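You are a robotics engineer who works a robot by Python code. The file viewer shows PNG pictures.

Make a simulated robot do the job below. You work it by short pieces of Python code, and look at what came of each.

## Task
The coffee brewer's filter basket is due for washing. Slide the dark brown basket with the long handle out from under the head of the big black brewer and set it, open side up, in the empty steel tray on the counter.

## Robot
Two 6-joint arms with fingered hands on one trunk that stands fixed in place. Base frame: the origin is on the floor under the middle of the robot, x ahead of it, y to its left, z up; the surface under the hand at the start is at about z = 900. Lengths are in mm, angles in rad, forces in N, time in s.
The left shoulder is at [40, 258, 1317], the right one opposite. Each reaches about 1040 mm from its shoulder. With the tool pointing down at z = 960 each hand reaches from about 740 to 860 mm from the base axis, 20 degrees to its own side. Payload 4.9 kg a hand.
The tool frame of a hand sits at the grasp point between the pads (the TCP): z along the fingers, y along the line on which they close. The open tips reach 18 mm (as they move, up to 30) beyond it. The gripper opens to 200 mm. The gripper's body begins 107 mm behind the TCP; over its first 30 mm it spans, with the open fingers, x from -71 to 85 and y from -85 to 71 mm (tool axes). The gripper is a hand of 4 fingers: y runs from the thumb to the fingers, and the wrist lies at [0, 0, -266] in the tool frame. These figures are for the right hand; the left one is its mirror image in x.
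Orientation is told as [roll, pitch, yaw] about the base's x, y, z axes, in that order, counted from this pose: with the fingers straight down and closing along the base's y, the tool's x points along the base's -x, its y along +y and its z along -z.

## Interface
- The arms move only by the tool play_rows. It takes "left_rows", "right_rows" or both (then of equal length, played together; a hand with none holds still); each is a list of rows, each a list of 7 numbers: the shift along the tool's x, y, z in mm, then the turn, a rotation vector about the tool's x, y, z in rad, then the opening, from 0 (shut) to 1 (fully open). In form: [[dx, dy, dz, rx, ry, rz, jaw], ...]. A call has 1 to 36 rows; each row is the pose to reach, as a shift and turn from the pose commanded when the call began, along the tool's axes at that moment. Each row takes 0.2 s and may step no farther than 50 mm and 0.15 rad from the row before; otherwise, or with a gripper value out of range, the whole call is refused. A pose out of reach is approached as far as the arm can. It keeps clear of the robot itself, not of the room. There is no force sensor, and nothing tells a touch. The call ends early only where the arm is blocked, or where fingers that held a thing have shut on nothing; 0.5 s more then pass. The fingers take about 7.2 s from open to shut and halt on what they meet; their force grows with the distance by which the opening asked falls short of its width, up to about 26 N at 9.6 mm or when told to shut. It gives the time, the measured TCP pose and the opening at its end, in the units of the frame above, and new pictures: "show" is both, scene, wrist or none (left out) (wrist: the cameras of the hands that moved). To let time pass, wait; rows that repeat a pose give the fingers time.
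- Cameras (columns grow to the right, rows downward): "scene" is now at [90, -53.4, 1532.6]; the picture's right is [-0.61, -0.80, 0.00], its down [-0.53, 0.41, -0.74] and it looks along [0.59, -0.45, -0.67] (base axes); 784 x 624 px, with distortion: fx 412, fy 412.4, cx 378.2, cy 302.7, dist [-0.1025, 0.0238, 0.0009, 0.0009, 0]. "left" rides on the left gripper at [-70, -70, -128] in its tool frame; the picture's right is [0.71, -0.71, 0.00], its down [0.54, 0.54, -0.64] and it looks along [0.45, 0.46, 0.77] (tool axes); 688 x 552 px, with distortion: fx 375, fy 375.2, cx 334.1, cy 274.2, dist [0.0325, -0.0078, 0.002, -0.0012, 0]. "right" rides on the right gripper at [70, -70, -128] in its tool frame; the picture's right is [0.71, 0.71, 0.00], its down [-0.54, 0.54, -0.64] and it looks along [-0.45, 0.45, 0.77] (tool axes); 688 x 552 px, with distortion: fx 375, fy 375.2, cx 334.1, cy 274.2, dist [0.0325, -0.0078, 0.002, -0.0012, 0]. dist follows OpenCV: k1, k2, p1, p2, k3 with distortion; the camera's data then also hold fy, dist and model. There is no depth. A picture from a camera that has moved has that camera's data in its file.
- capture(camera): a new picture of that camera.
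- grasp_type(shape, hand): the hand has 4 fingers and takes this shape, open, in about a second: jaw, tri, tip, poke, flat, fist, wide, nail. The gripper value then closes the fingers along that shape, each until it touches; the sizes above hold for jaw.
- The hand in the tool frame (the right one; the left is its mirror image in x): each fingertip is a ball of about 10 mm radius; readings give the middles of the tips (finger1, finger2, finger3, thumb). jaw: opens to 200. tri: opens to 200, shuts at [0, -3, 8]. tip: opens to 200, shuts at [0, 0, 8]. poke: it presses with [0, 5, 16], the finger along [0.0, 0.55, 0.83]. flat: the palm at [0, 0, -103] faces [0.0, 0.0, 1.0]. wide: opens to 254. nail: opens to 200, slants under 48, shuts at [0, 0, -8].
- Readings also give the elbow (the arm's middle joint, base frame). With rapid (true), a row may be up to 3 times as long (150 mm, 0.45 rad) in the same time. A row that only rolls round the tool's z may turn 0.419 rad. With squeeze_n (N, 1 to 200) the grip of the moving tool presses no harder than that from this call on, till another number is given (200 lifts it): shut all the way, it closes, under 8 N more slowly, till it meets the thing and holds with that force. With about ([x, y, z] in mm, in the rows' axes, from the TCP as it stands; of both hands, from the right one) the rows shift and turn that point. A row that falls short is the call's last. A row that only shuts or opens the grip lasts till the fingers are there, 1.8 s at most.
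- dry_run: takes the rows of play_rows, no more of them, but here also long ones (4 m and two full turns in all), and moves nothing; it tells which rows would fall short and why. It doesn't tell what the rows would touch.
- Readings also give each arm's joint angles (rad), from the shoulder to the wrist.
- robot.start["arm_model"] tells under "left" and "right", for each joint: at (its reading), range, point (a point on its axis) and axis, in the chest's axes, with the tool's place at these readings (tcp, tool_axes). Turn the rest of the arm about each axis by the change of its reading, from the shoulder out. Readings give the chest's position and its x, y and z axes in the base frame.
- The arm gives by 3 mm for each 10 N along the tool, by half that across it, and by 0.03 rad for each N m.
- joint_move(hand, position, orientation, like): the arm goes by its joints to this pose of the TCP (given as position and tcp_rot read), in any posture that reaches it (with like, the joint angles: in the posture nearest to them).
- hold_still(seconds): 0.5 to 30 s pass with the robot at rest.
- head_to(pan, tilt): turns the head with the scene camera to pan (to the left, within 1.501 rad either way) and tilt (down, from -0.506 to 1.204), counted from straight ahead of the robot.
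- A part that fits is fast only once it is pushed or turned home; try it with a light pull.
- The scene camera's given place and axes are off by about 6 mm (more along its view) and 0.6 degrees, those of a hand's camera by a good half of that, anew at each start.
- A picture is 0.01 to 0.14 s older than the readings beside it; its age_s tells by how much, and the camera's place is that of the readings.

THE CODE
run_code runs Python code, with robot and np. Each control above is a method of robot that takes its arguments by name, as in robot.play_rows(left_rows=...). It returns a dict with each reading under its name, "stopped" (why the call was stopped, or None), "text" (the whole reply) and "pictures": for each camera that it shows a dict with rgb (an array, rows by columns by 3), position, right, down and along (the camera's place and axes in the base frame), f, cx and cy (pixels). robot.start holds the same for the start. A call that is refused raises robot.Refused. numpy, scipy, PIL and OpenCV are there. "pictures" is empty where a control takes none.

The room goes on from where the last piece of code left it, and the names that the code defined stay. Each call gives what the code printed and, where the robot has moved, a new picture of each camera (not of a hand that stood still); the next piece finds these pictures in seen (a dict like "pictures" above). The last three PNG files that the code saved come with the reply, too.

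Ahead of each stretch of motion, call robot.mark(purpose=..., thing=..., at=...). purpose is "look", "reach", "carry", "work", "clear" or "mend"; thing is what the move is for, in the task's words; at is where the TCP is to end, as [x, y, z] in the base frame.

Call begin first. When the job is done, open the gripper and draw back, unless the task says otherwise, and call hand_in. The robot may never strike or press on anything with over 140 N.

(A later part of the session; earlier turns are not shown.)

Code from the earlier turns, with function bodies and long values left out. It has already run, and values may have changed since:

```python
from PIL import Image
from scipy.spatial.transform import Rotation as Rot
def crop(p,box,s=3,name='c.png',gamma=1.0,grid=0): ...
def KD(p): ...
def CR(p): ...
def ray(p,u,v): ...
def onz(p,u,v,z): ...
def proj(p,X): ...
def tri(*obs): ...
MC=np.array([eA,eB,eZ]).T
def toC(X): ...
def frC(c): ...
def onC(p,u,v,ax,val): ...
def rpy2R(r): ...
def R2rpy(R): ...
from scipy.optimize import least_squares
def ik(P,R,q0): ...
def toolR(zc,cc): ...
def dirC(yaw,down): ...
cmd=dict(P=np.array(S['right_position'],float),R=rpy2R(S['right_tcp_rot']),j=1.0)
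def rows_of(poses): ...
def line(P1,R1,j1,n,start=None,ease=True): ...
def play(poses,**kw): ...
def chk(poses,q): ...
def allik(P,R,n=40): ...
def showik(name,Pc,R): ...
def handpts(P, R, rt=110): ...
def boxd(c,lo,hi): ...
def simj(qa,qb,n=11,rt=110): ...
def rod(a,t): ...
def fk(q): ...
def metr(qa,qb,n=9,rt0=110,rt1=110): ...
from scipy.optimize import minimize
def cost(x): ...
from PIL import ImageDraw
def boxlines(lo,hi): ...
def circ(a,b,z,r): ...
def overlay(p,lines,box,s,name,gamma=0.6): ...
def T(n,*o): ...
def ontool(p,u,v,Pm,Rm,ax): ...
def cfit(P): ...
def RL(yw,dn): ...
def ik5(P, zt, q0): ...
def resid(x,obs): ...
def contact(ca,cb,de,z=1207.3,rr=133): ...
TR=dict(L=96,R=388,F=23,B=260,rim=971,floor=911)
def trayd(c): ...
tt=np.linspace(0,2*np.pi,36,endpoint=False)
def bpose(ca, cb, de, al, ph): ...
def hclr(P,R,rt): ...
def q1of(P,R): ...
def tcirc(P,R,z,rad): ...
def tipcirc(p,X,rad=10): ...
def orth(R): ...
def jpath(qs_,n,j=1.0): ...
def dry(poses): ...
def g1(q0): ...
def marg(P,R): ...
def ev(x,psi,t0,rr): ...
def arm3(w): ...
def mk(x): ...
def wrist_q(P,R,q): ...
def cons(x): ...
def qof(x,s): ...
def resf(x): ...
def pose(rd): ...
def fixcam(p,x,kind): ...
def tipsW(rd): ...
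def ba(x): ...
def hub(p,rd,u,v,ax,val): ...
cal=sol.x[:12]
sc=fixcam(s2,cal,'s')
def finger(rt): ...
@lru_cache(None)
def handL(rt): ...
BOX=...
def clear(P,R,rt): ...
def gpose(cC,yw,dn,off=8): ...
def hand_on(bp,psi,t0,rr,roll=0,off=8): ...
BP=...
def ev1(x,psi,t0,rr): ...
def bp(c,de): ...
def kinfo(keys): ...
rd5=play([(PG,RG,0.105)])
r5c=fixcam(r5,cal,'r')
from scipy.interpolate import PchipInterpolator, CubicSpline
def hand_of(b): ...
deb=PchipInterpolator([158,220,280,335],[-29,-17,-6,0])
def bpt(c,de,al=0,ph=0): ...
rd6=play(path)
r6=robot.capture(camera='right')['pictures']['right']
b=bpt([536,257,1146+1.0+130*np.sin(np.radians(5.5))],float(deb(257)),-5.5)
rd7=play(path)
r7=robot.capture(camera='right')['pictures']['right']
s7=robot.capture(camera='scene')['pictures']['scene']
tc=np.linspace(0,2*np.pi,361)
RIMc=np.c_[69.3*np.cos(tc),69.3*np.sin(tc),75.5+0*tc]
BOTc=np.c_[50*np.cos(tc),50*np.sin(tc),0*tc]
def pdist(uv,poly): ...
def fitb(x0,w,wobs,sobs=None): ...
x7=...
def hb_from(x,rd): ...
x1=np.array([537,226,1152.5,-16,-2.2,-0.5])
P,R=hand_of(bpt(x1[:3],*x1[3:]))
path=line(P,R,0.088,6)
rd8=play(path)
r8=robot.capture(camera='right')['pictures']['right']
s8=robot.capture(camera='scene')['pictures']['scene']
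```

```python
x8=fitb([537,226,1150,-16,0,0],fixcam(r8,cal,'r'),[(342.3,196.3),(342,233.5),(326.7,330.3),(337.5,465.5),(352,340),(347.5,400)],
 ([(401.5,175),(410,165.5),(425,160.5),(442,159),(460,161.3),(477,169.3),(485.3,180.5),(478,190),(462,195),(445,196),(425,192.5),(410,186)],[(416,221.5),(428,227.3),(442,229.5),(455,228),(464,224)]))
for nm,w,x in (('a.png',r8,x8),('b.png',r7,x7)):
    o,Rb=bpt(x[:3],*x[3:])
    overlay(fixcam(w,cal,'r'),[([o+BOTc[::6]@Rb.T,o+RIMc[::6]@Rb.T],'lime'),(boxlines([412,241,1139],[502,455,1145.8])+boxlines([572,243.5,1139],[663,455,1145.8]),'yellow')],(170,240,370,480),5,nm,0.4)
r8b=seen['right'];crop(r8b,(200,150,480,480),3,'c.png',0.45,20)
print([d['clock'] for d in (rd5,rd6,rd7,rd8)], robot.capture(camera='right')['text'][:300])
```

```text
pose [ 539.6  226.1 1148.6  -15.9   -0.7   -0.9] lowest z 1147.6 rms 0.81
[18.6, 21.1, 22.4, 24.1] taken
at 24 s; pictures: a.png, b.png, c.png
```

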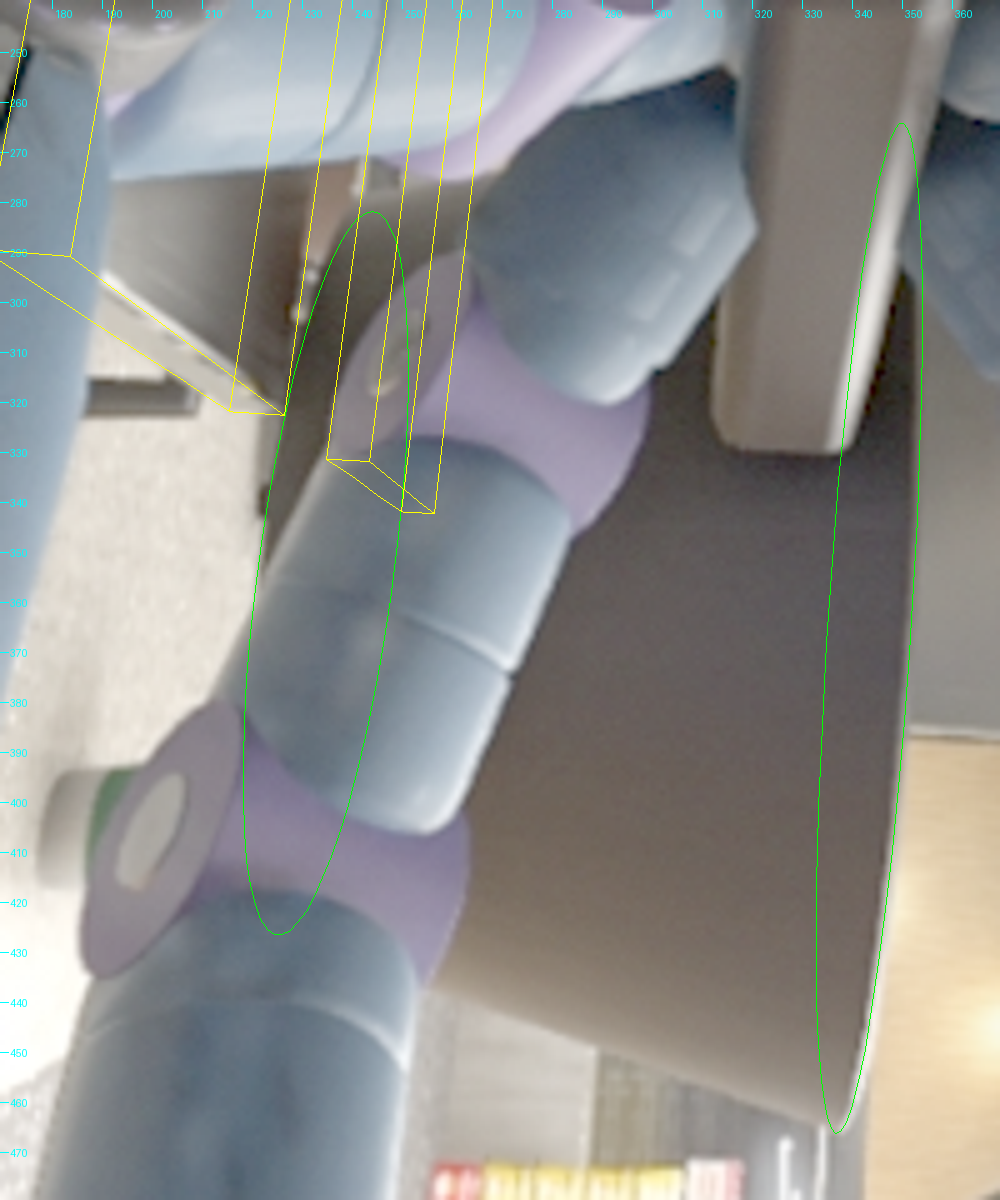

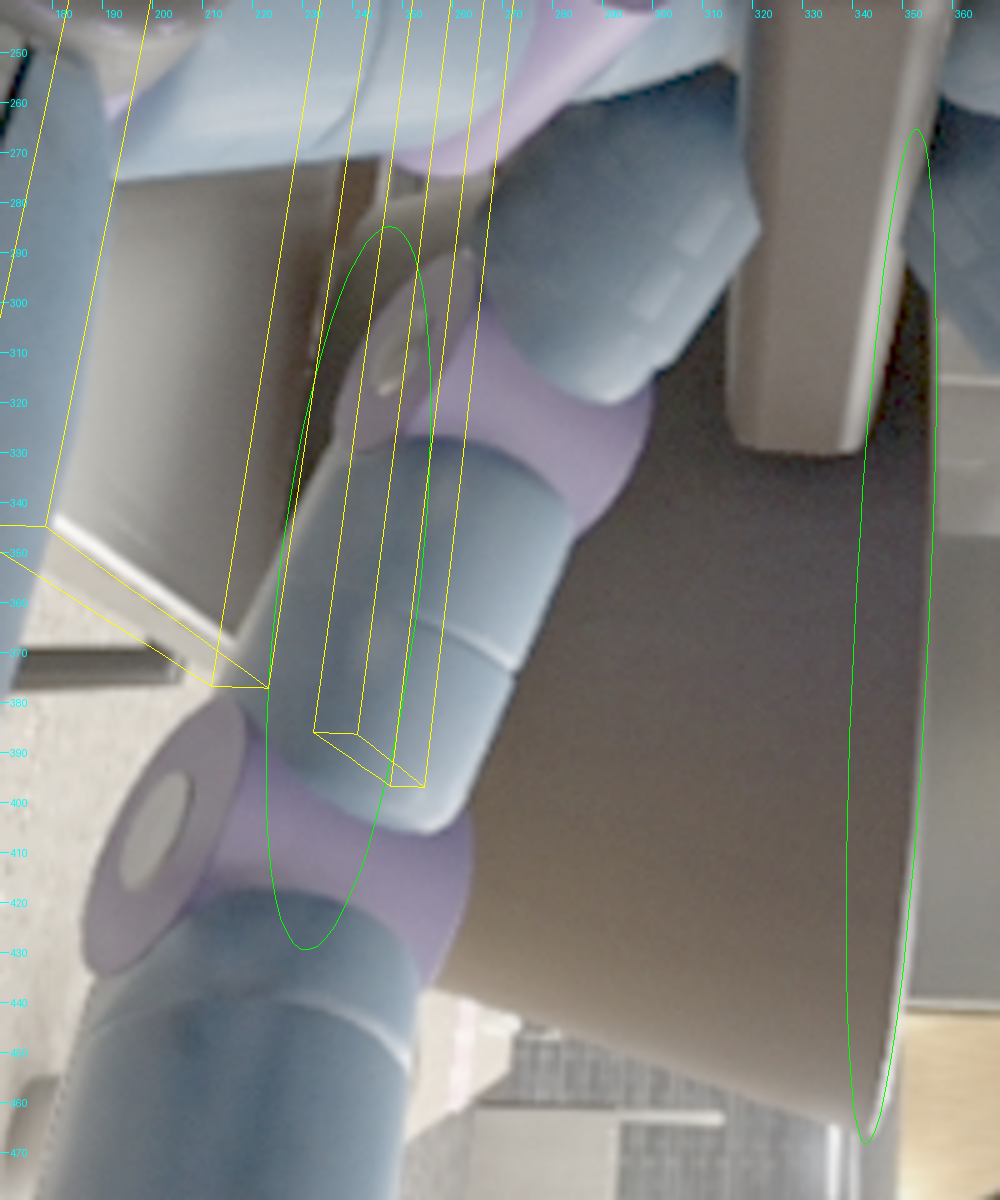

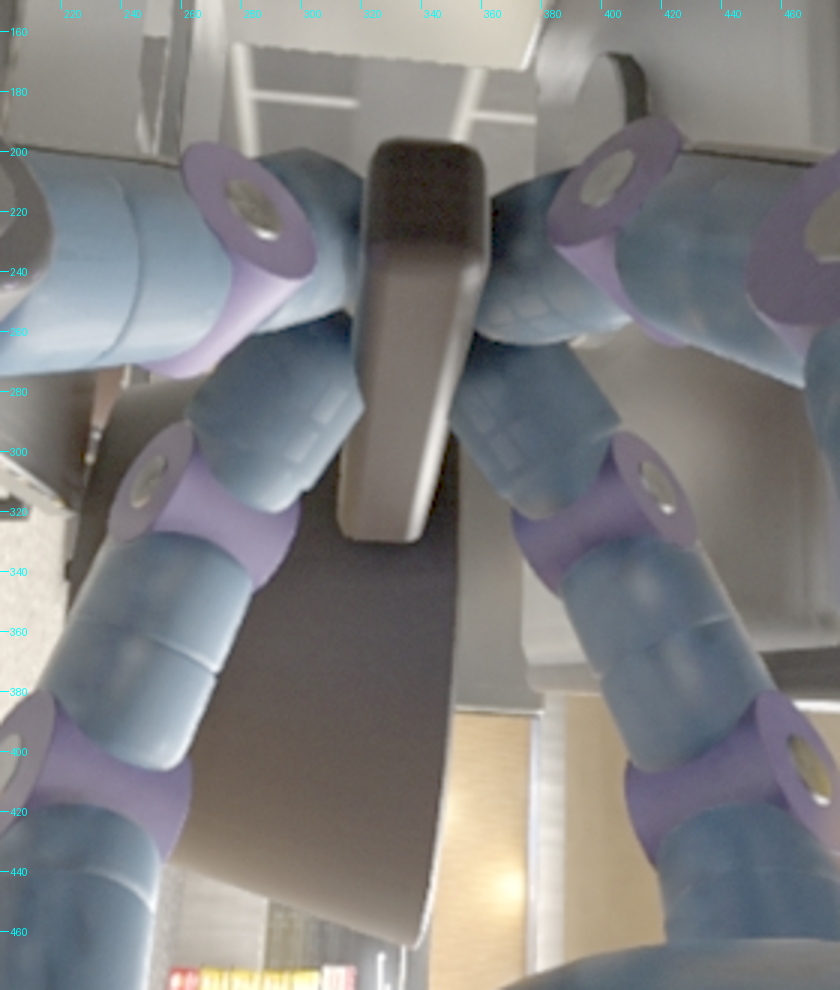

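```python
ax=MC@Rot.from_euler('z',-16,degrees=True).apply([0,1,0])
Rr=Rot.from_rotvec(ax*np.radians(-6.5)).as_matrix()
P=cmd['P']+MC@np.array([0,-2,3.]);R=Rr@cmd['R']
path=line(P,R,0.088,5);print([clear(P,R,20)[0] for P,R,j in path],dry(path))
rd9=play(path)
r9=robot.capture(camera='right')['pictures']['right'];crop(r9,(200,150,480,480),3,'a.png',0.45,20)
s9=robot.capture(camera='scene')['pictures']['scene'];crop(s9,(340,130,520,245),7,'b.png',0.55,10)
```

```text
[('head', 5.8), ('head', 4.6), ('head', 3.1), ('head', 2.0), ('head', 1.6)] every row is in reach
stopped None | tcpC [ 408.   255.7 1209.8] cmdC [ 407.6  256.  1210.5] rot err [0.001 0.003 0.004] w 29.9
tips [[15.8, 4.9, 4.5], [1.2, 18.4, 4.6], [-15.7, -5.3, 3.3], [-0.4, -18.3, 4.3]] q [0.592, -0.11, 0.0, 1.508, 0.962, 1.738, -2.058]
at 26 s; pictures: scene, right, a.png, b.png
```

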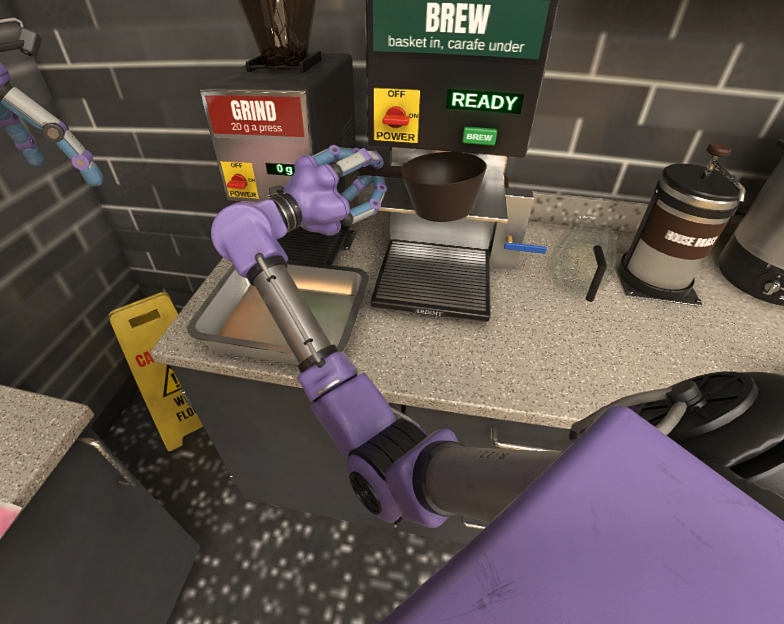

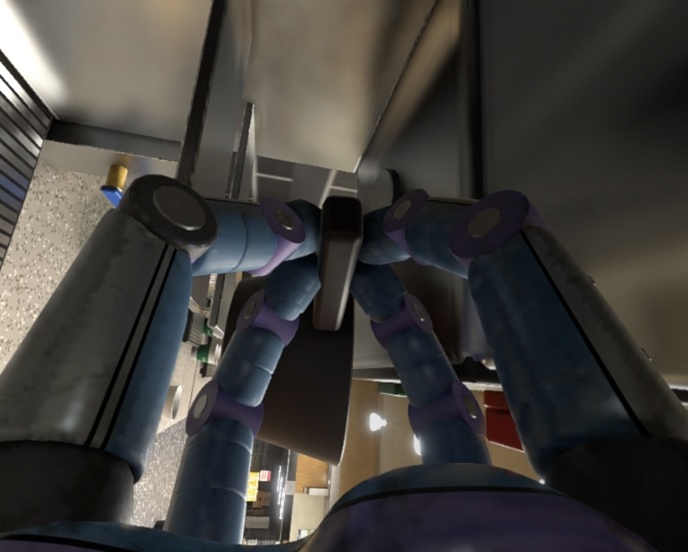

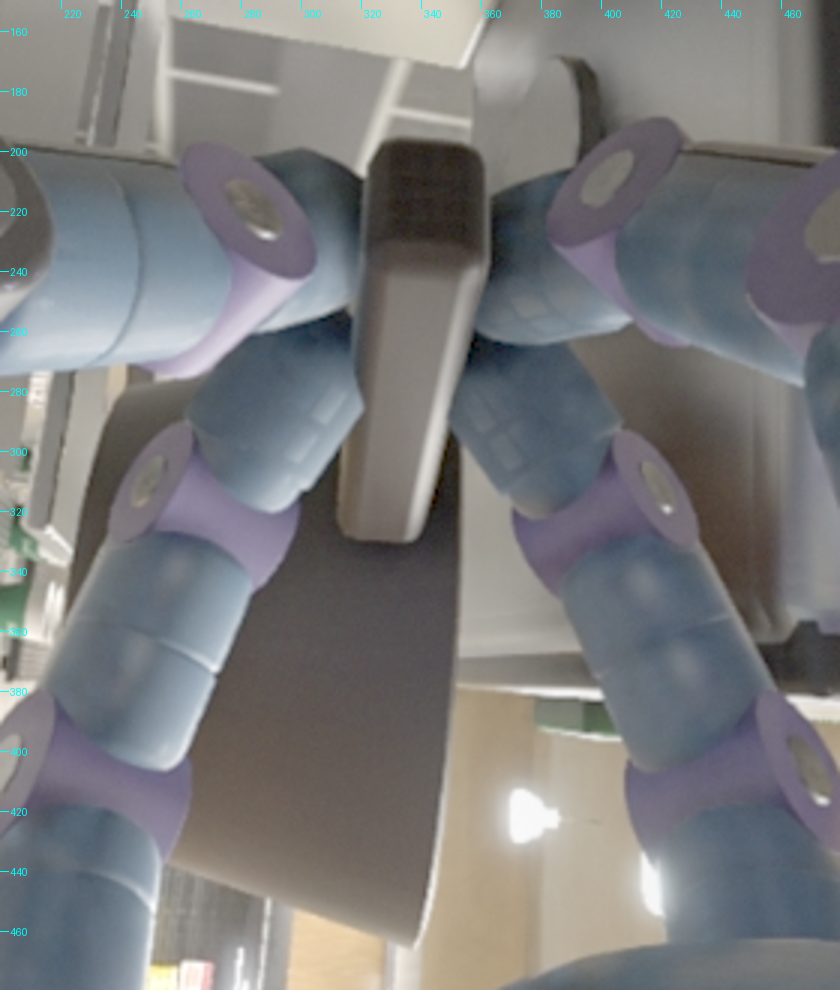

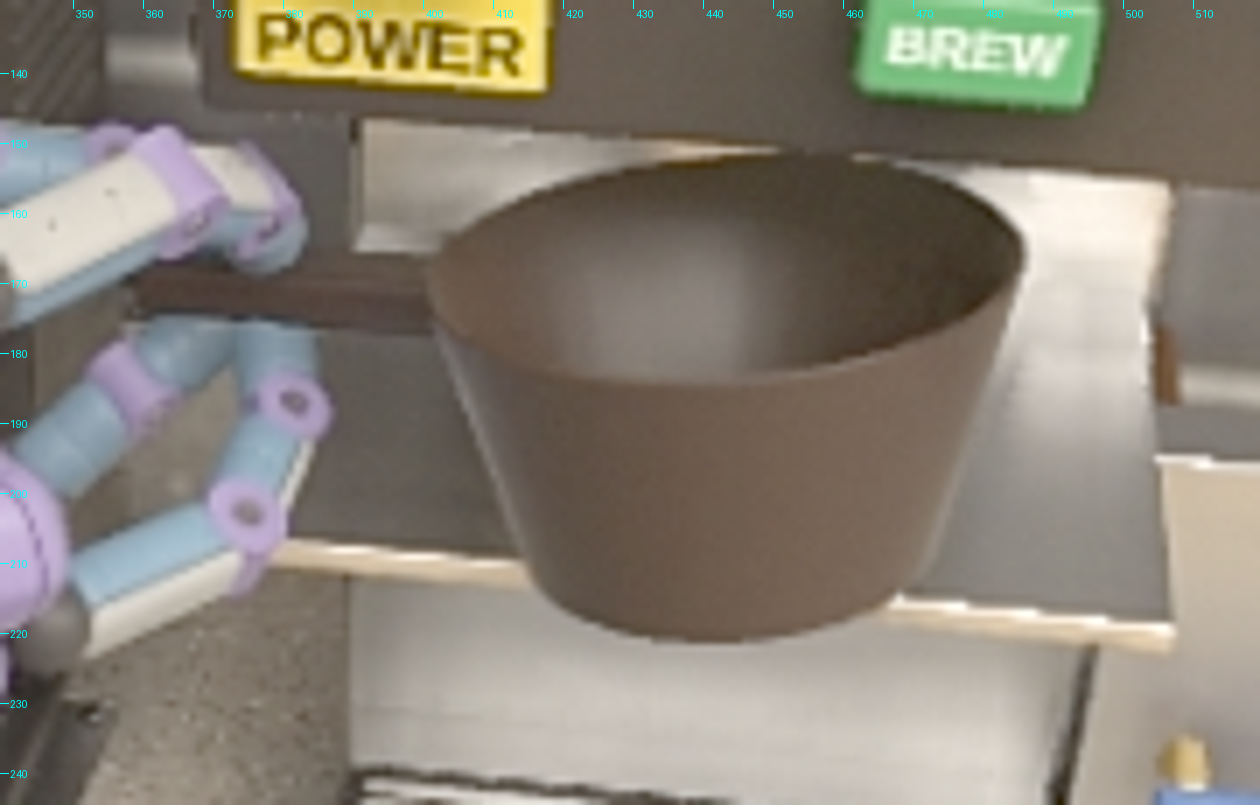

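```python
HB=hb_from(x8+[-2,0,-1.2,0,0,0.5],rd8)
def basket_of(P,R):
    Rb=MC.T@R@HB[1].T;return toC(P)-Rb@HB[0],Rb
def bpar(b):
    o,Rb=b;s=least_squares(lambda x:Rot.from_matrix(bpt(o,*x)[1]@Rb.T).as_rotvec(),[0,0,0.]);return np.r_[o,s.x]
print('now',bpar(basket_of(cmd['P'],cmd['R'])),HB[0])
def ev1(x):
    b1=bpose(*x[:5]);b2=bpose(*x[:3],0,0);h1=hand_of(b1)
    return np.array([trayd(b1[0]+BP@b1[1].T).min(),trayd(b2[0]+BP@b2[1].T).min(),hclr(*h1,28),*marg(*h1)])
for m in (8,10,12):
  for w in (0.2,1.0):
    o=minimize(lambda x:np.hypot(x[3],x[4])+w*abs(x[4]),[293,183,-6,13,6],method='SLSQP',constraints=dict(type='ineq',fun=lambda x:ev1(x)-[m-1,m-1,m,8,6]),options=dict(maxiter=80,eps=0.02))
    print(m,w,o.x.round(1),round(np.hypot(*o.x[3:5]),1),ev1(o.x).round(0))
```

```text
now [ 541.949  222.624 1165.202  -16.029   -7.318   -0.542] [-131.473   -4.551   62.56 ]
8 0.2 [297.6 188.2  -5.2  11.9   5.7] 13.2 [ 7. 11.  8.  8. 14.]
8 1.0 [294.  191.9  -5.8  15.5  -0. ] 15.5 [ 7.  7.  8.  8. 10.]
10 0.2 [294.1 186.6  -5.6  13.1   5.6] 14.2 [ 9. 12. 10.  8. 13.]
10 1.0 [288.  185.3  -7.   17.2  -0. ] 17.2 [ 9. 13. 10.  8.  8.]
12 0.2 [289.8 184.2  -5.9  14.    6.1] 15.3 [11. 14. 12.  8. 13.]
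12 1.0 [283.9 187.6  -6.7  18.1  -0. ] 18.1 [11. 11. 12.  8.  8.]
at 26 s; pictures: none, as the robot has not moved
```

```python
XT=np.array([292,185.5,-6.1,14,5.2]);td=bpose(*XT);print(ev1(XT))
hv=bpose(295,191,-9,11.5,5);hv=(hv[0]+[0,0,66],hv[1])
K=np.array([bpar(basket_of(cmd['P'],cmd['R'])),[536,185,1160,-23.5,-3.5,0],[522,158,1142,-29,0,0],[478,158,1080,-27.5,1,0.5],[405,176,1028,-19.5,4,2],[330,189,1003,-11.5,8.5,4],bpar(hv)])
def spline(K,n):
    d=np.r_[0,np.cumsum(np.linalg.norm(np.diff(K[:,:3],axis=0),axis=1))];cs=CubicSpline(d/d[-1],K,bc_type='natural')
    return cs((1-np.cos(np.pi*np.arange(1,n+1)/n))/2)
def bclear(b):
    c=b[0]+BP@b[1].T;cl={k:round(float(boxd(c,*v).min())) for k,v in BOX.items()};cl['tray']=round(float(np.abs(trayd(c)).min()));return min(cl.items(),key=lambda x:x[1])
path=[];q=np.array(rd9['right_joint angles'])
for x in spline(K,26):
    b=bpt(x[:3],*x[3:]);P,R=hand_of(b);path.append((P,orth(R),0.088));q=wrist_q(P,R,q)
    print(x.round(),bclear(b),clear(P,R,22)[0],round(hclr(P,R,22)),np.round(marg(P,R)),q.round(2))
print(dry(path+[(*hand_of(td),0.088)]))
```

```text
[ 9.682 12.902 11.288  8.985 12.123]
[ 542.  221. 1165.  -16.   -7.   -1.] ('shelf', 13) ('head', 0.7) 172 [ 69. 163.] [ 0.6  -0.11  0.    1.5   0.95  1.75 -2.06]
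[ 541.  217. 1165.  -17.   -7.   -0.] ('shelf', 13) ('head', 1.5) 174 [ 69. 162.] [ 0.6  -0.11  0.    1.49  0.94  1.77 -2.06]
[ 541.  211. 1165.  -18.   -6.   -0.] ('shelf', 14) ('head', 1.6) 177 [ 67. 159.] [ 0.62 -0.12  0.    1.48  0.91  1.8  -2.07]
[ 540.  202. 1164.  -20.   -5.   -0.] ('shelf', 14) ('head', 3.2) 180 [ 66. 155.] [ 0.63 -0.13  0.    1.47  0.87  1.84 -2.07]
[ 538.  191. 1162.  -22.   -4.   -0.] ('shelf', 14) ('head', 5.7) 183 [ 65. 149.] [ 0.65 -0.13  0.    1.44  0.82  1.9  -2.08]
[ 534.  179. 1158.  -25.   -3.    0.] ('shelf', 16) ('head', 10.1) 184 [ 64. 142.] [ 0.67 -0.14  0.    1.41  0.77  1.97 -2.08]
[ 528.  166. 1150.  -27.   -1.    0.] ('shelf', 25) ('head', 17.6) 183 [ 62. 133.] [ 0.69 -0.15  0.    1.37  0.7   2.05 -2.08]
[ 520.  156. 1139.  -29.    0.   -0.] ('shelf', 33) ('head', 28.5) 177 [ 60. 123.] [ 0.71 -0.16  0.    1.32  0.65  2.11 -2.07]
[ 510.  151. 1125.  -30.    1.    0.] ('shelf', 35) ('shelf', 25.9) 166 [ 57. 113.] [ 0.72 -0.17  0.    1.28  0.62  2.15 -2.04]
[ 499.  151. 1108.  -30.    1.    0.] ('shelf', 30) ('shelf', 26.0) 150 [ 53. 103.] [ 0.72 -0.18  0.    1.22  0.62  2.17 -2.  ]
[ 486.  155. 1090.  -28.    1.    0.] ('shelf', 22) ('shelf', 32.6) 133 [48. 93.] [ 0.73 -0.19  0.    1.17  0.64  2.16 -1.94]
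[ 472.  160. 1073.  -27.    1.    1.] ('shelf', 12) ('shelf', 42.5) 117 [44. 82.] [ 0.73 -0.2   0.    1.11  0.66  2.14 -1.88]
[ 456.  165. 1058.  -25.    1.    1.] ('shelf', 9) ('gknob', 35.8) 105 [39. 72.] [ 0.75 -0.21  0.    1.05  0.68  2.12 -1.82]
[ 439.  169. 1045.  -23.    2.    1.] ('shelf', 18) ('gknob', 30.4) 96 [35. 63.] [ 0.77 -0.23  0.    1.    0.71  2.1  -1.76]
[ 421.  173. 1035.  -21.    3.    2.] ('shelf', 28) ('gknob', 23.9) 91 [31. 55.] [ 0.79 -0.24  0.    0.94  0.74  2.07 -1.7 ]
[ 402.  177. 1027.  -19.    4.    2.] ('gknob', 35) ('gknob', 20.8) 89 [27. 48.] [ 0.81 -0.25  0.    0.89  0.76  2.04 -1.65]
[ 383.  180. 1021.  -17.    5.    3.] ('gknob', 38) ('gknob', 22.5) 89 [24. 42.] [ 0.83 -0.27  0.    0.85  0.79  2.02 -1.6 ]
[ 366.  184. 1016.  -15.    6.    3.] ('gknob', 41) ('gknob', 24.5) 90 [21. 37.] [ 0.86 -0.28  0.    0.8   0.82  1.99 -1.55]
[ 349.  186. 1011.  -13.    7.    3.] ('tray', 37) ('gknob', 26.6) 88 [19. 31.] [ 0.88 -0.29  0.    0.76  0.85  1.96 -1.51]
[ 335.  188. 1005.  -12.    8.    4.] ('tray', 31) ('gknob', 28.7) 81 [18. 27.] [ 0.91 -0.29  0.    0.71  0.88  1.94 -1.46]
[ 323.  190. 1000.  -11.    9.    4.] ('tray', 28) ('gknob', 30.9) 75 [19. 22.] [ 0.93 -0.3   0.    0.67  0.9   1.93 -1.42]
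[314. 190. 994. -10.  10.   4.] ('tray', 29) ('gknob', 33.2) 70 [20. 18.] [ 0.95 -0.3   0.    0.62  0.92  1.92 -1.38]
[306. 191. 989. -10.  11.   5.] ('tray', 30) ('gknob', 35.3) 66 [21. 14.] [ 0.97 -0.3   0.    0.58  0.93  1.91 -1.35]
[301. 191. 986.  -9.  11.   5.] ('tray', 28) ('gknob', 36.9) 63 [23. 12.] [ 0.99 -0.3   0.    0.55  0.94  1.91 -1.33]
[297. 191. 983.  -9.  11.   5.] ('tray', 27) ('gknob', 37.9) 61 [24. 11.] [ 1.   -0.31  0.    0.53  0.95  1.91 -1.31]
[296. 191. 983.  -9.  12.   5.] ('tray', 26) ('gknob', 38.3) 60 [24. 10.] [ 1.01 -0.31  0.    0.52  0.95  1.91 -1.3 ]
every row is in reach
at 26 s; pictures: scene
```

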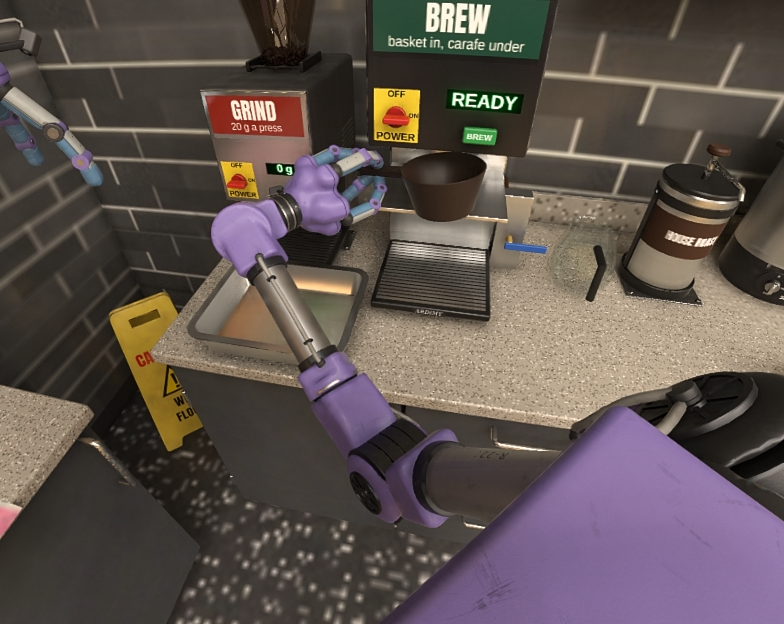

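```python
K=np.array([bpar(basket_of(cmd['P'],cmd['R'])),[535,185,1153,-23,-2.0,0],[522,153,1134,-29,0,0],[478,150,1070,-27.5,1,0.5],[405,173,1024,-19.5,4,2],[330,189,1002,-11.5,8.5,4],bpar(hv)])
path=[];out=[]
for x in spline(K,26):
    b=bpt(x[:3],*x[3:]);P,R=hand_of(b);path.append((P,orth(R),0.088));out.append((bclear(b)[1],clear(P,R,22)[0][1],round(marg(P,R)[0])))
print(out);t=dry(path);print(t)
if t.startswith('every') and min(o[0] for o in out)>=6 and min(o[1] for o in out)>0.5:
    robot.mark(purpose='carry',thing='filter basket, into the steel tray',at=[float(x) for x in hand_of(td)[0]])
    rd10=play(path)
```

```text
[(13, 0.8, 69), (12, 2.1, 68), (12, 2.9, 67), (10, 5.5, 65), (8, 8.9, 62), (12, 14.5, 60), (25, 23.0, 57), (34, 26.6, 54), (38, 22.7, 50), (36, 24.9, 46), (29, 37.1, 41), (21, 44.1, 36), (19, 43.9, 33), (25, 37.0, 30), (32, 29.0, 27), (40, 24.1, 25), (41, 24.9, 22), (43, 26.0, 20), (36, 27.3, 19), (30, 29.0, 19), (27, 31.1, 19), (28, 33.3, 20), (30, 35.3, 21), (28, 36.9, 23), (27, 37.9, 24), (26, 38.3, 24)]
every row is in reach
stopped None | tcpC [ 181.2  211.5 1070.7] cmdC [ 181.6  211.5 1070.2] rot err [-0.004  0.001  0.001] w 29.6
tips [[15.6, 5.8, 3.9], [1.2, 18.4, 4.6], [-17.9, -5.1, 3.9], [0.9, -18.6, 5.3]] q [1.011, -0.304, 0.0, 0.511, 0.955, 1.908, -1.3]
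at 31 s; pictures: scene, right
```

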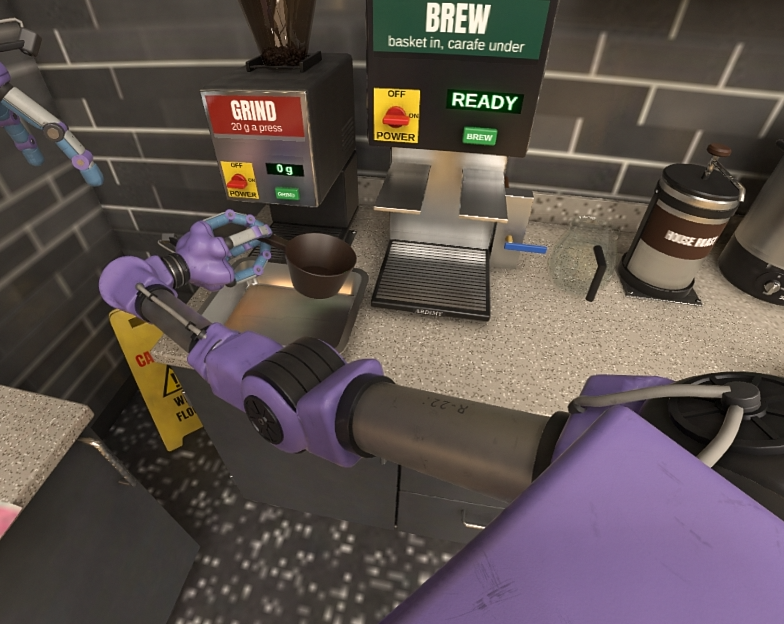

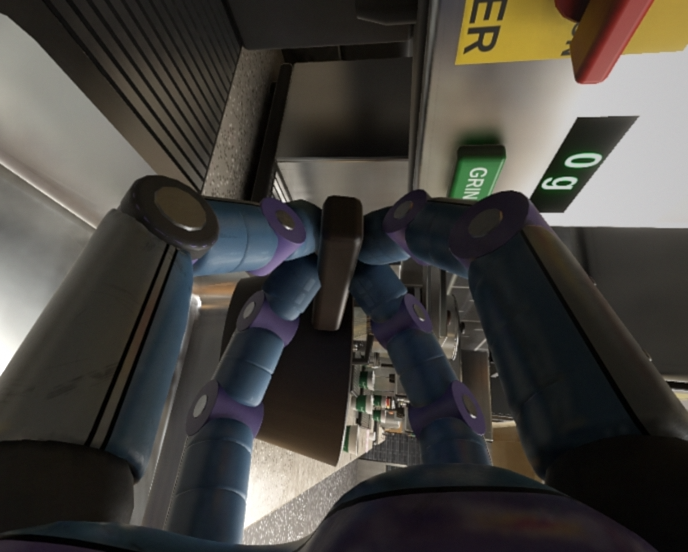

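```python
s10=seen['scene'];r10=seen['right']
def rrect(L,R_,F,B,z,rad=25):
    pts=[]
    for (ca,cb,a0) in [(R_-rad,B-rad,0),(L+rad,B-rad,90),(L+rad,F+rad,180),(R_-rad,F+rad,270)]:
        pts+=[[ca+rad*np.cos(t),cb+rad*np.sin(t),z] for t in np.radians(a0+np.linspace(0,90,7))]
    pts.append(pts[0]);pts=np.array(pts);return np.vstack([np.linspace(a,b,12) for a,b in zip(pts[:-1],pts[1:])])
def traylines(): return [rrect(TR['L'],TR['R'],TR['F'],TR['B'],TR['rim']),rrect(TR['L']-14,TR['R']+14,TR['F']-14,TR['B']+14,TR['rim'],39),rrect(TR['L']+15,TR['R']-15,TR['F']+15,TR['B']-15,TR['floor'],12)]
def blines(b): return [b[0]+X@b[1].T for X in [BOTc[::6],RIMc[::6]]+boxlines([-158.5,-9,52.3],[-71.5,9,67.3])]
def overlay(p,lines,box,s,name,gamma=0.6):
    crop(p,box,s,name,gamma,10 if s>=4 else 20); im=Image.open(name); d=ImageDraw.Draw(im)
    for L,col in lines:
        for l in L:
            X=frC(l);v=(X-p['position'])@CR(p);ok=v[:,2]>0.55*np.linalg.norm(v,axis=1)
            uv=(proj(p,X)-box[:2]+0.5)*s
            for i in range(len(uv)-1):
                if ok[i] and ok[i+1]: d.line([tuple(uv[i]),tuple(uv[i+1])],fill=col)
    im.save(name)
b=basket_of(*pose(rd10))
overlay(fixcam(r10,cal,'r'),[(traylines(),'yellow'),(blines(b),'lime')],(0,0,400,552),2,'a.png',0.55)
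overlay(fixcam(s10,cal,'s'),[(traylines(),'yellow'),(blines(b),'lime')],(150,195,390,375),5,'b.png',0.65)
```

```text
at 31 s; pictures: a.png, b.png
```

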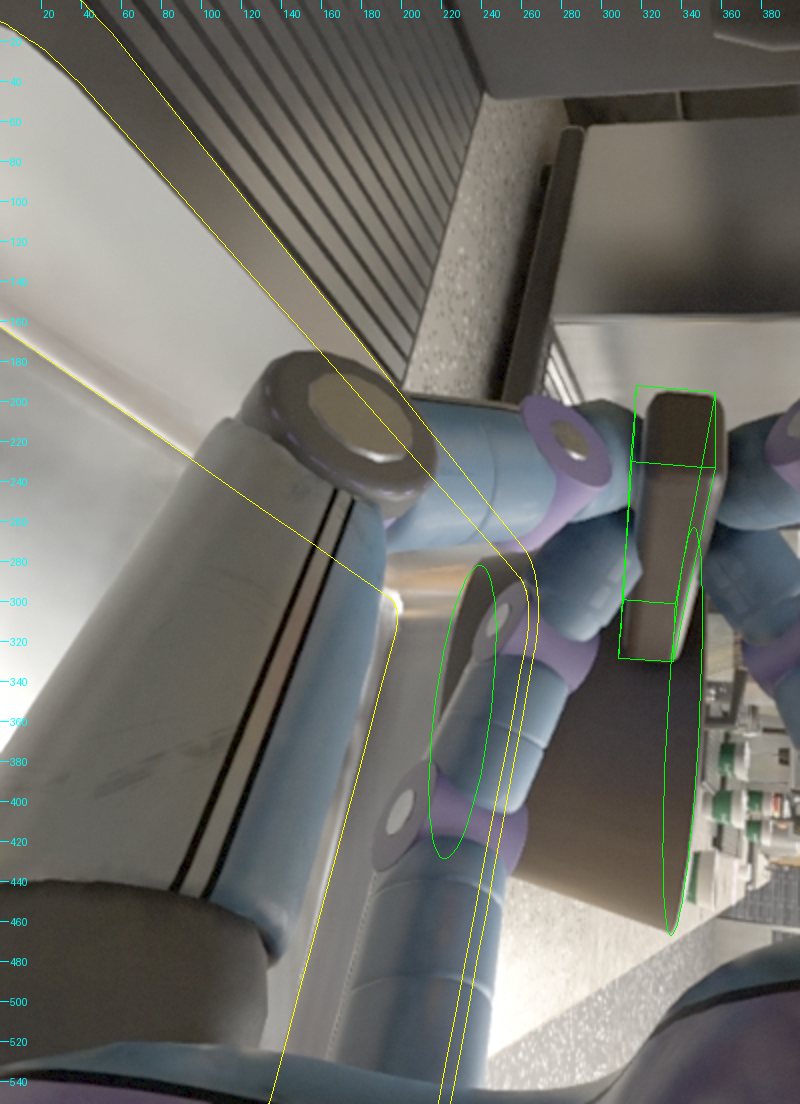

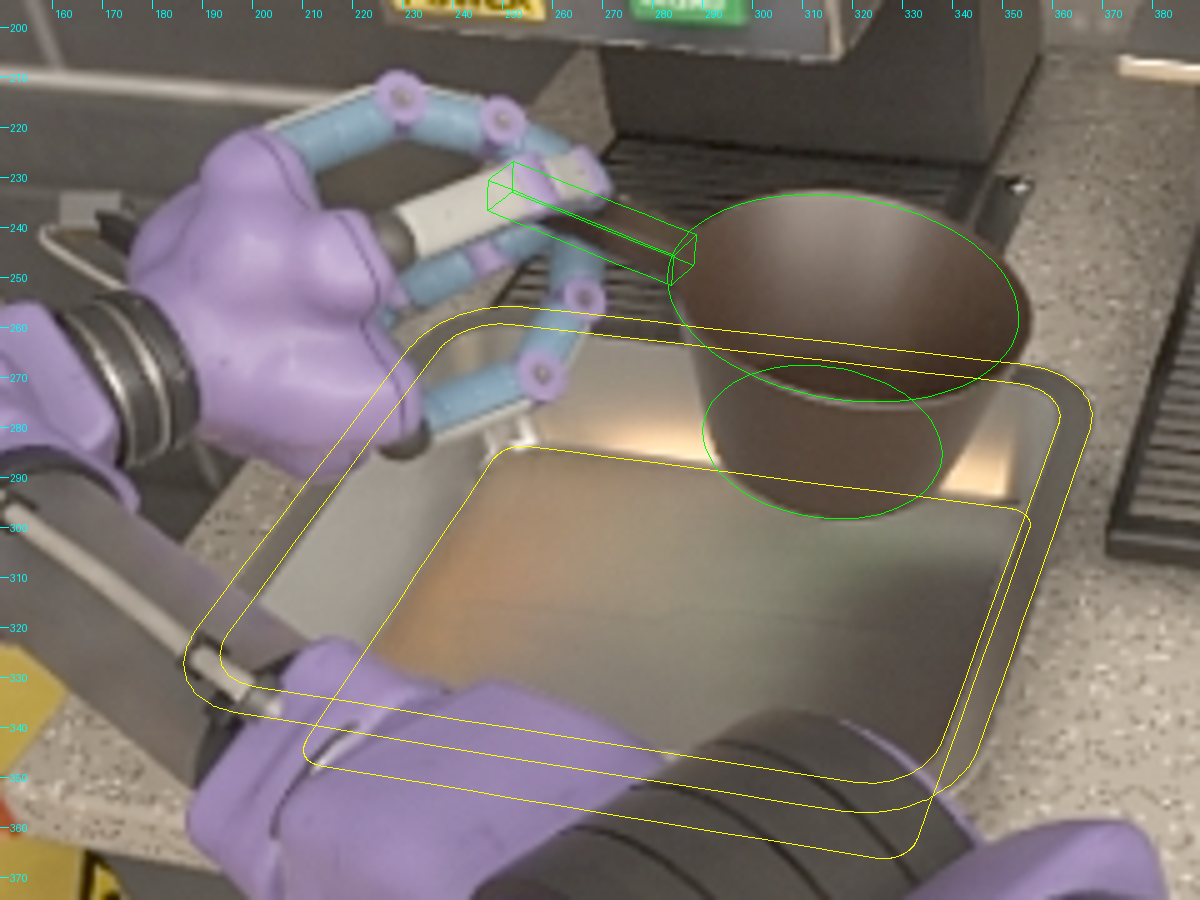

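```python
HB=hb_from(x8,rd8)
BP=np.vstack([np.c_[(50+20.5*h/76)*np.cos(tt),(50+20.5*h/76)*np.sin(tt),h+0*tt] for h in (0,20,40,55,66,76)]+[[[-158.5,y,z] for y in (-9,9) for z in (52,67)]])
o=minimize(lambda x:np.hypot(x[3],x[4])+0.3*abs(x[4]),XT,method='SLSQP',constraints=dict(type='ineq',fun=lambda x:ev1(x)-[8,8,11,8,6]),options=dict(maxiter=80,eps=0.02))
XT=o.x;print(XT,ev1(XT));td=bpose(*XT)
xa=bpar(basket_of(cmd['P'],cmd['R']));xb=bpar(td)-[0,0,2.5,0,0,0]
path=[];out=[];n=10
for i in range(1,n+1):
    s=(1-np.cos(np.pi*i/n))/2;x=xa+(xb-xa)*(1-(1-s)**1.3);x[2]=xa[2]+(xb[2]-xa[2])*s
    b=bpt(x[:3],*x[3:]);P,R=hand_of(b);path.append((P,orth(R),0.088));out.append((round(trayd(b[0]+BP@b[1].T).min()),round(hclr(P,R,22)),*np.round(marg(P,R)).tolist()))
print(out);t=dry(path);print(t)
if t.startswith('every') and min(o[0] for o in out)>=5 and min(o[1] for o in out)>=7:
    rd11=play(path)
    r11=robot.capture(camera='right')['pictures']['right'];crop(r11,(200,150,480,480),3,'a.png',0.45,20)
    s11=robot.capture(camera='scene')['pictures']['scene'];overlay(fixcam(s11,cal,'s'),[(traylines()[:1],'yellow')],(150,215,390,375),5,'b.png',0.65)
```

```text
[292.396 189.299  -5.643  14.727   3.676] [ 7.996  8.679 11.     8.    12.609]
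[(26, 59, 23.0, 10.0), (24, 55, 21.0, 11.0), (23, 49, 18.0, 12.0), (20, 42, 15.0, 13.0), (17, 34, 12.0, 14.0), (14, 26, 10.0, 14.0), (12, 19, 9.0, 14.0), (9, 14, 8.0, 13.0), (7, 10, 9.0, 12.0), (6, 9, 9.0, 12.0)]
every row is in reach
stopped None | tcpC [ 181.9  199.8 1009.3] cmdC [ 181.4  201.1 1009.8] rot err [ 0.001 -0.     0.003] w 29.7
tips [[15.6, 5.8, 3.9], [1.2, 18.4, 4.6], [-17.2, -3.3, 4.1], [-0.4, -18.2, 3.9]] q [0.892, -0.312, 0.0, 0.562, 0.967, 1.798, -1.14]
at 34 s; pictures: scene, right, a.png, b.png
```

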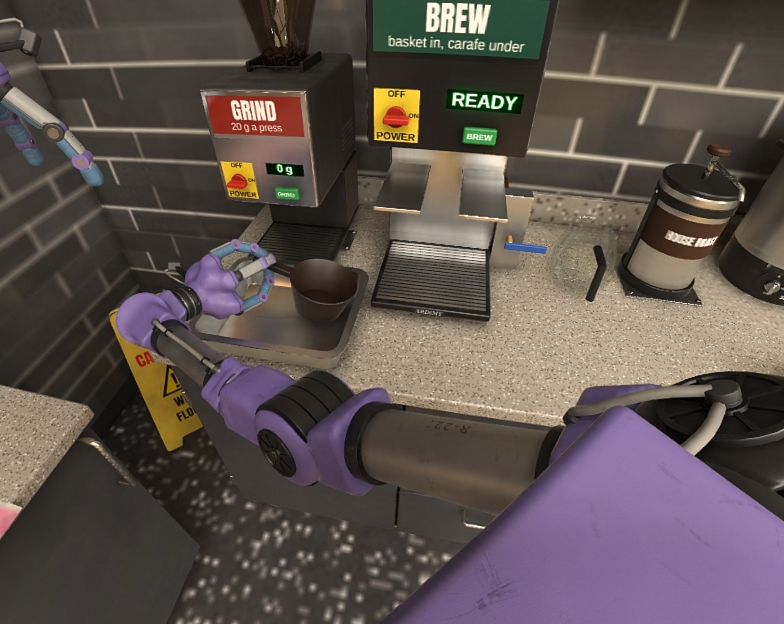

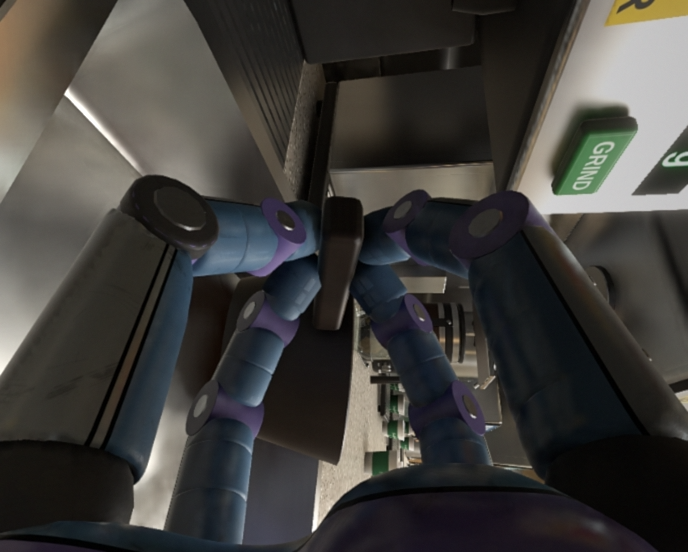

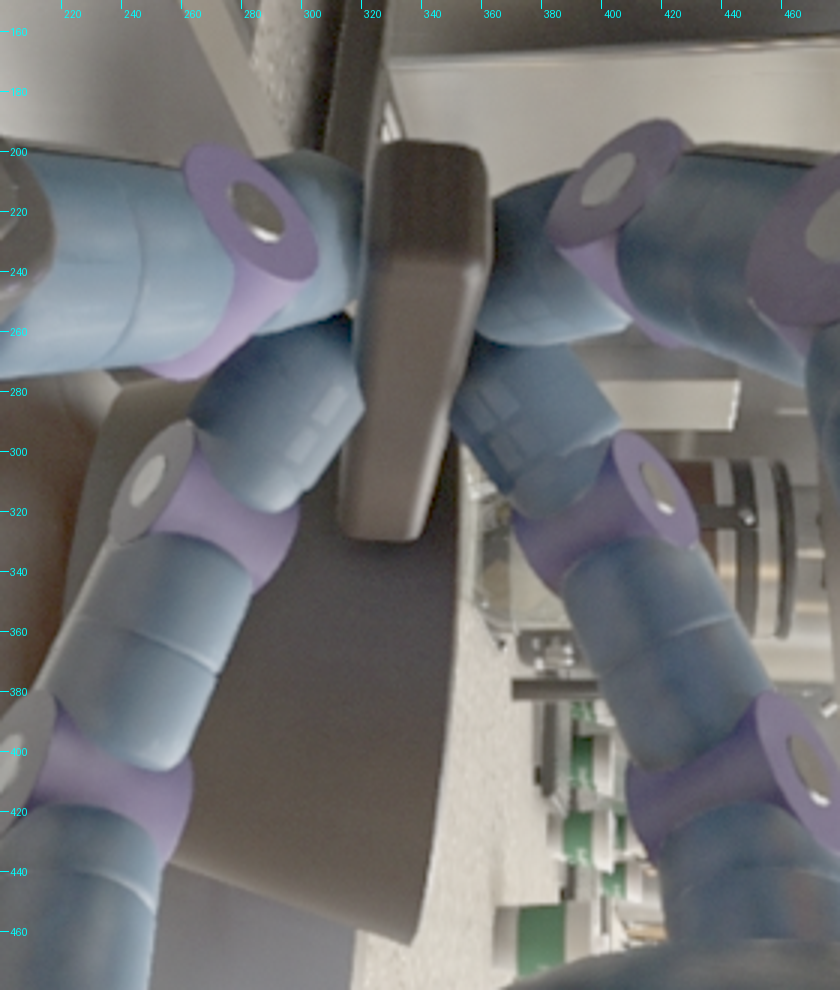

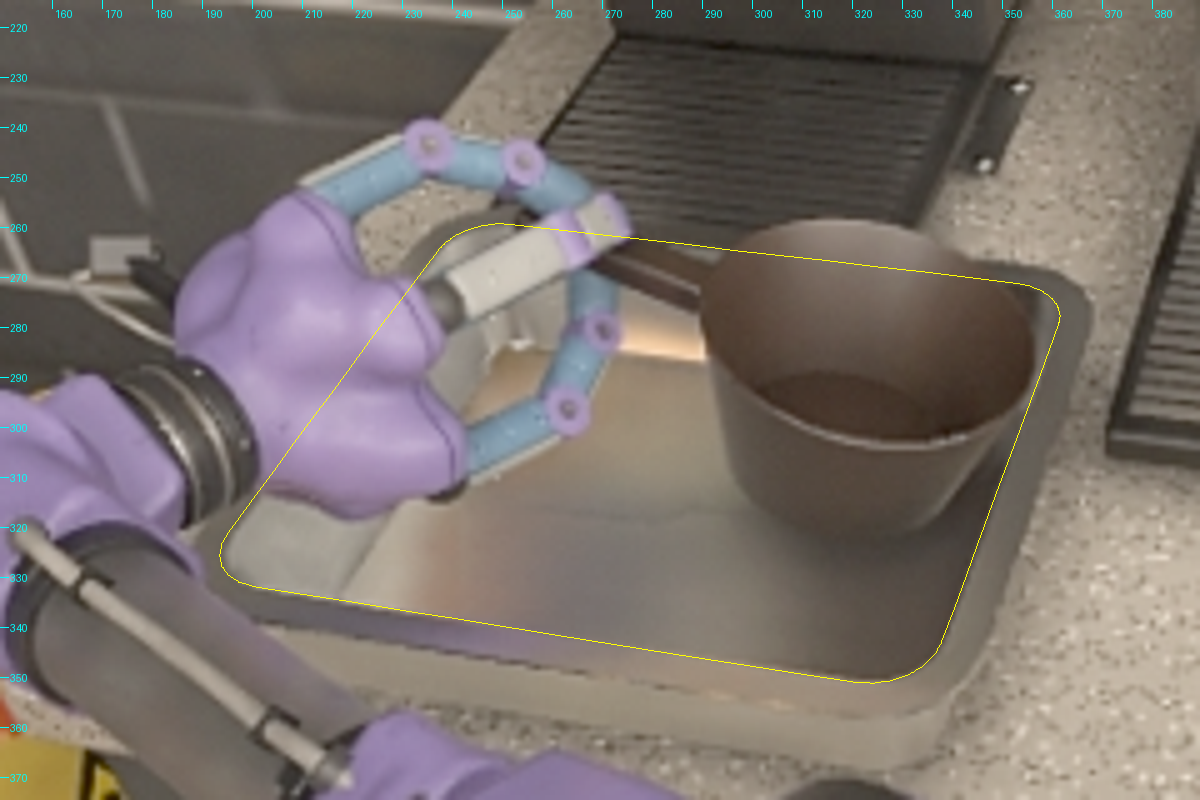

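```python
TR['floor']=902.5
from scipy.spatial.transform import Slerp
Ps,Rs=cmd['P'].copy(),cmd['R'].copy();c0=toC(Ps+6*Rs[:,2]);b0=basket_of(Ps,Rs)
hp=b0[1].T@(c0-b0[0]);print('grip point in basket frame',hp,bpar(b0))
def hpt(al,ph):
    b=bpose(*XT[:3],al,ph);return b[0]+b[1]@hp
print(c0,hpt(*XT[3:]),hpt(0,0))
yb=MC@b0[1][:,1]
Rf=Rot.from_rotvec(MC@dirC(12,0)*np.radians(2)).as_matrix()@RL(12,43)
R1=Rot.from_rotvec(yb*np.radians(5.5)).as_matrix()@Rs
rv=Rot.from_matrix(Rf@R1.T).as_rotvec()
sm=lambda t:(1-np.cos(np.pi*np.clip(t,0,1)))/2
n=21;path=[];q=np.array(rd11['right_joint angles'])
for i in range(1,n+1):
    u=sm(i/4.5);sp=sm((i-5)/15);sl=sm((i-5.5)/15.5)
    R=Rot.from_rotvec(rv*sp).as_matrix()@Rot.from_rotvec(yb*np.radians(5.5*u)).as_matrix()@Rs
    c=hpt(XT[3]*(1-sl),XT[4]*(1-sl))+(c0-hpt(*XT[3:]))*(1-sl)+np.array([0,3,-3])*sl
    j=float(np.interp(i,[0,3,7,16,21],[0.088,0.088,0.195,0.21,0.29]))
    P=frC(c)-(6+2*sp)*R[:,2];path.append((P,orth(R),j));q=wrist_q(P,R,q)
    print(i,c.round(),round(j,2),round(hclr(P,R,int(round(max(23,10+100*j))))),np.round(marg(P,R)),clear(P,R,35)[0],q.round(2))
print(dry(path))
```

```text
grip point in basket frame [-131.523    1.117   61.318] [294.156 189.558 916.353  -5.643  14.727   3.676]
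[ 183.658  206.587 1008.872] [ 183.658  206.587 1008.372] [161.62  203.344 963.818]
1 [ 184.  207. 1009.] 0.09 9 [ 8. 12.] ('counter', 45.9) [ 0.9  -0.31  0.    0.55  0.97  1.8  -1.13]
2 [ 184.  207. 1009.] 0.09 10 [ 7. 14.] ('counter', 45.3) [ 0.89 -0.31  0.    0.57  0.98  1.8  -1.11]
3 [ 184.  207. 1009.] 0.09 11 [ 6. 16.] ('counter', 44.6) [ 0.88 -0.31  0.    0.59  0.99  1.79 -1.09]
4 [ 184.  207. 1009.] 0.11 12 [ 5. 17.] ('counter', 44.2) [ 0.88 -0.31  0.    0.61  1.    1.78 -1.08]
5 [ 184.  207. 1009.] 0.14 13 [ 4. 17.] ('counter', 44.2) [ 0.88 -0.31  0.    0.61  1.    1.78 -1.08]
6 [ 184.  207. 1009.] 0.17 13 [ 4. 18.] ('counter', 44.5) [ 0.87 -0.31  0.    0.62  1.01  1.78 -1.09]
7 [ 183.  207. 1008.] 0.2 12 [ 1. 21.] ('counter', 45.0) [ 0.86 -0.32  0.    0.65  1.03  1.77 -1.11]
8 [ 182.  207. 1006.] 0.2 11 [-1. 25.] ('counter', 45.5) [ 0.84 -0.32  0.    0.7   1.06  1.75 -1.14]
9 [ 180.  206. 1003.] 0.2 10 [-4. 30.] ('counter', 46.1) [ 0.83 -0.32  0.    0.74  1.11  1.73 -1.19]
10 [ 178.  206. 1000.] 0.2 8 [-6. 35.] ('counter', 46.6) [ 0.81 -0.32  0.    0.79  1.17  1.71 -1.25]
11 [176. 206. 996.] 0.2 6 [-6. 41.] ('counter', 47.1) [ 0.8  -0.32  0.    0.84  1.24  1.69 -1.31]
12 [174. 206. 992.] 0.2 5 [-5. 46.] ('counter', 45.3) [ 0.79 -0.31  0.    0.88  1.31  1.69 -1.38]
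13 [172. 206. 987.] 0.2 3 [-2. 51.] ('counter', 43.2) [ 0.79 -0.31  0.    0.91  1.38  1.68 -1.45]
14 [170. 206. 982.] 0.21 1 [ 2. 55.] ('counter', 41.0) [ 0.79 -0.3   0.    0.94  1.45  1.69 -1.51]
15 [168. 206. 977.] 0.21 -1 [ 8. 58.] ('counter', 38.7) [ 0.79 -0.29  0.    0.96  1.52  1.7  -1.57]
16 [166. 206. 973.] 0.21 -2 [14. 59.] ('counter', 36.6) [ 0.8  -0.28  0.    0.97  1.58  1.71 -1.62]
17 [164. 206. 969.] 0.23 -4 [19. 60.] ('counter', 34.4) [ 0.8  -0.27  0.    0.97  1.62  1.72 -1.66]
18 [163. 206. 965.] 0.24 -5 [24. 60.] ('counter', 31.8) [ 0.81 -0.26  0.    0.98  1.66  1.73 -1.69]
19 [162. 206. 963.] 0.26 -6 [27. 60.] ('counter', 29.8) [ 0.81 -0.25  0.    0.97  1.68  1.73 -1.71]
20 [162. 206. 961.] 0.27 -8 [28. 59.] ('counter', 28.4) [ 0.81 -0.25  0.    0.97  1.69  1.73 -1.71]
21 [162. 206. 961.] 0.29 -9 [28. 59.] ('counter', 27.9) [ 0.81 -0.25  0.    0.97  1.69  1.73 -1.71]
right hand would fall short: row 9, 10, 11, 12, 13, 14, 15, 16, 17, 18, 19, 20, 21 (row 9: the arm would meet the robot's body; short by 3.0 mm and 0.052 rad; another posture of the arm reaches the last pose)
at 34 s; pictures: scene
```

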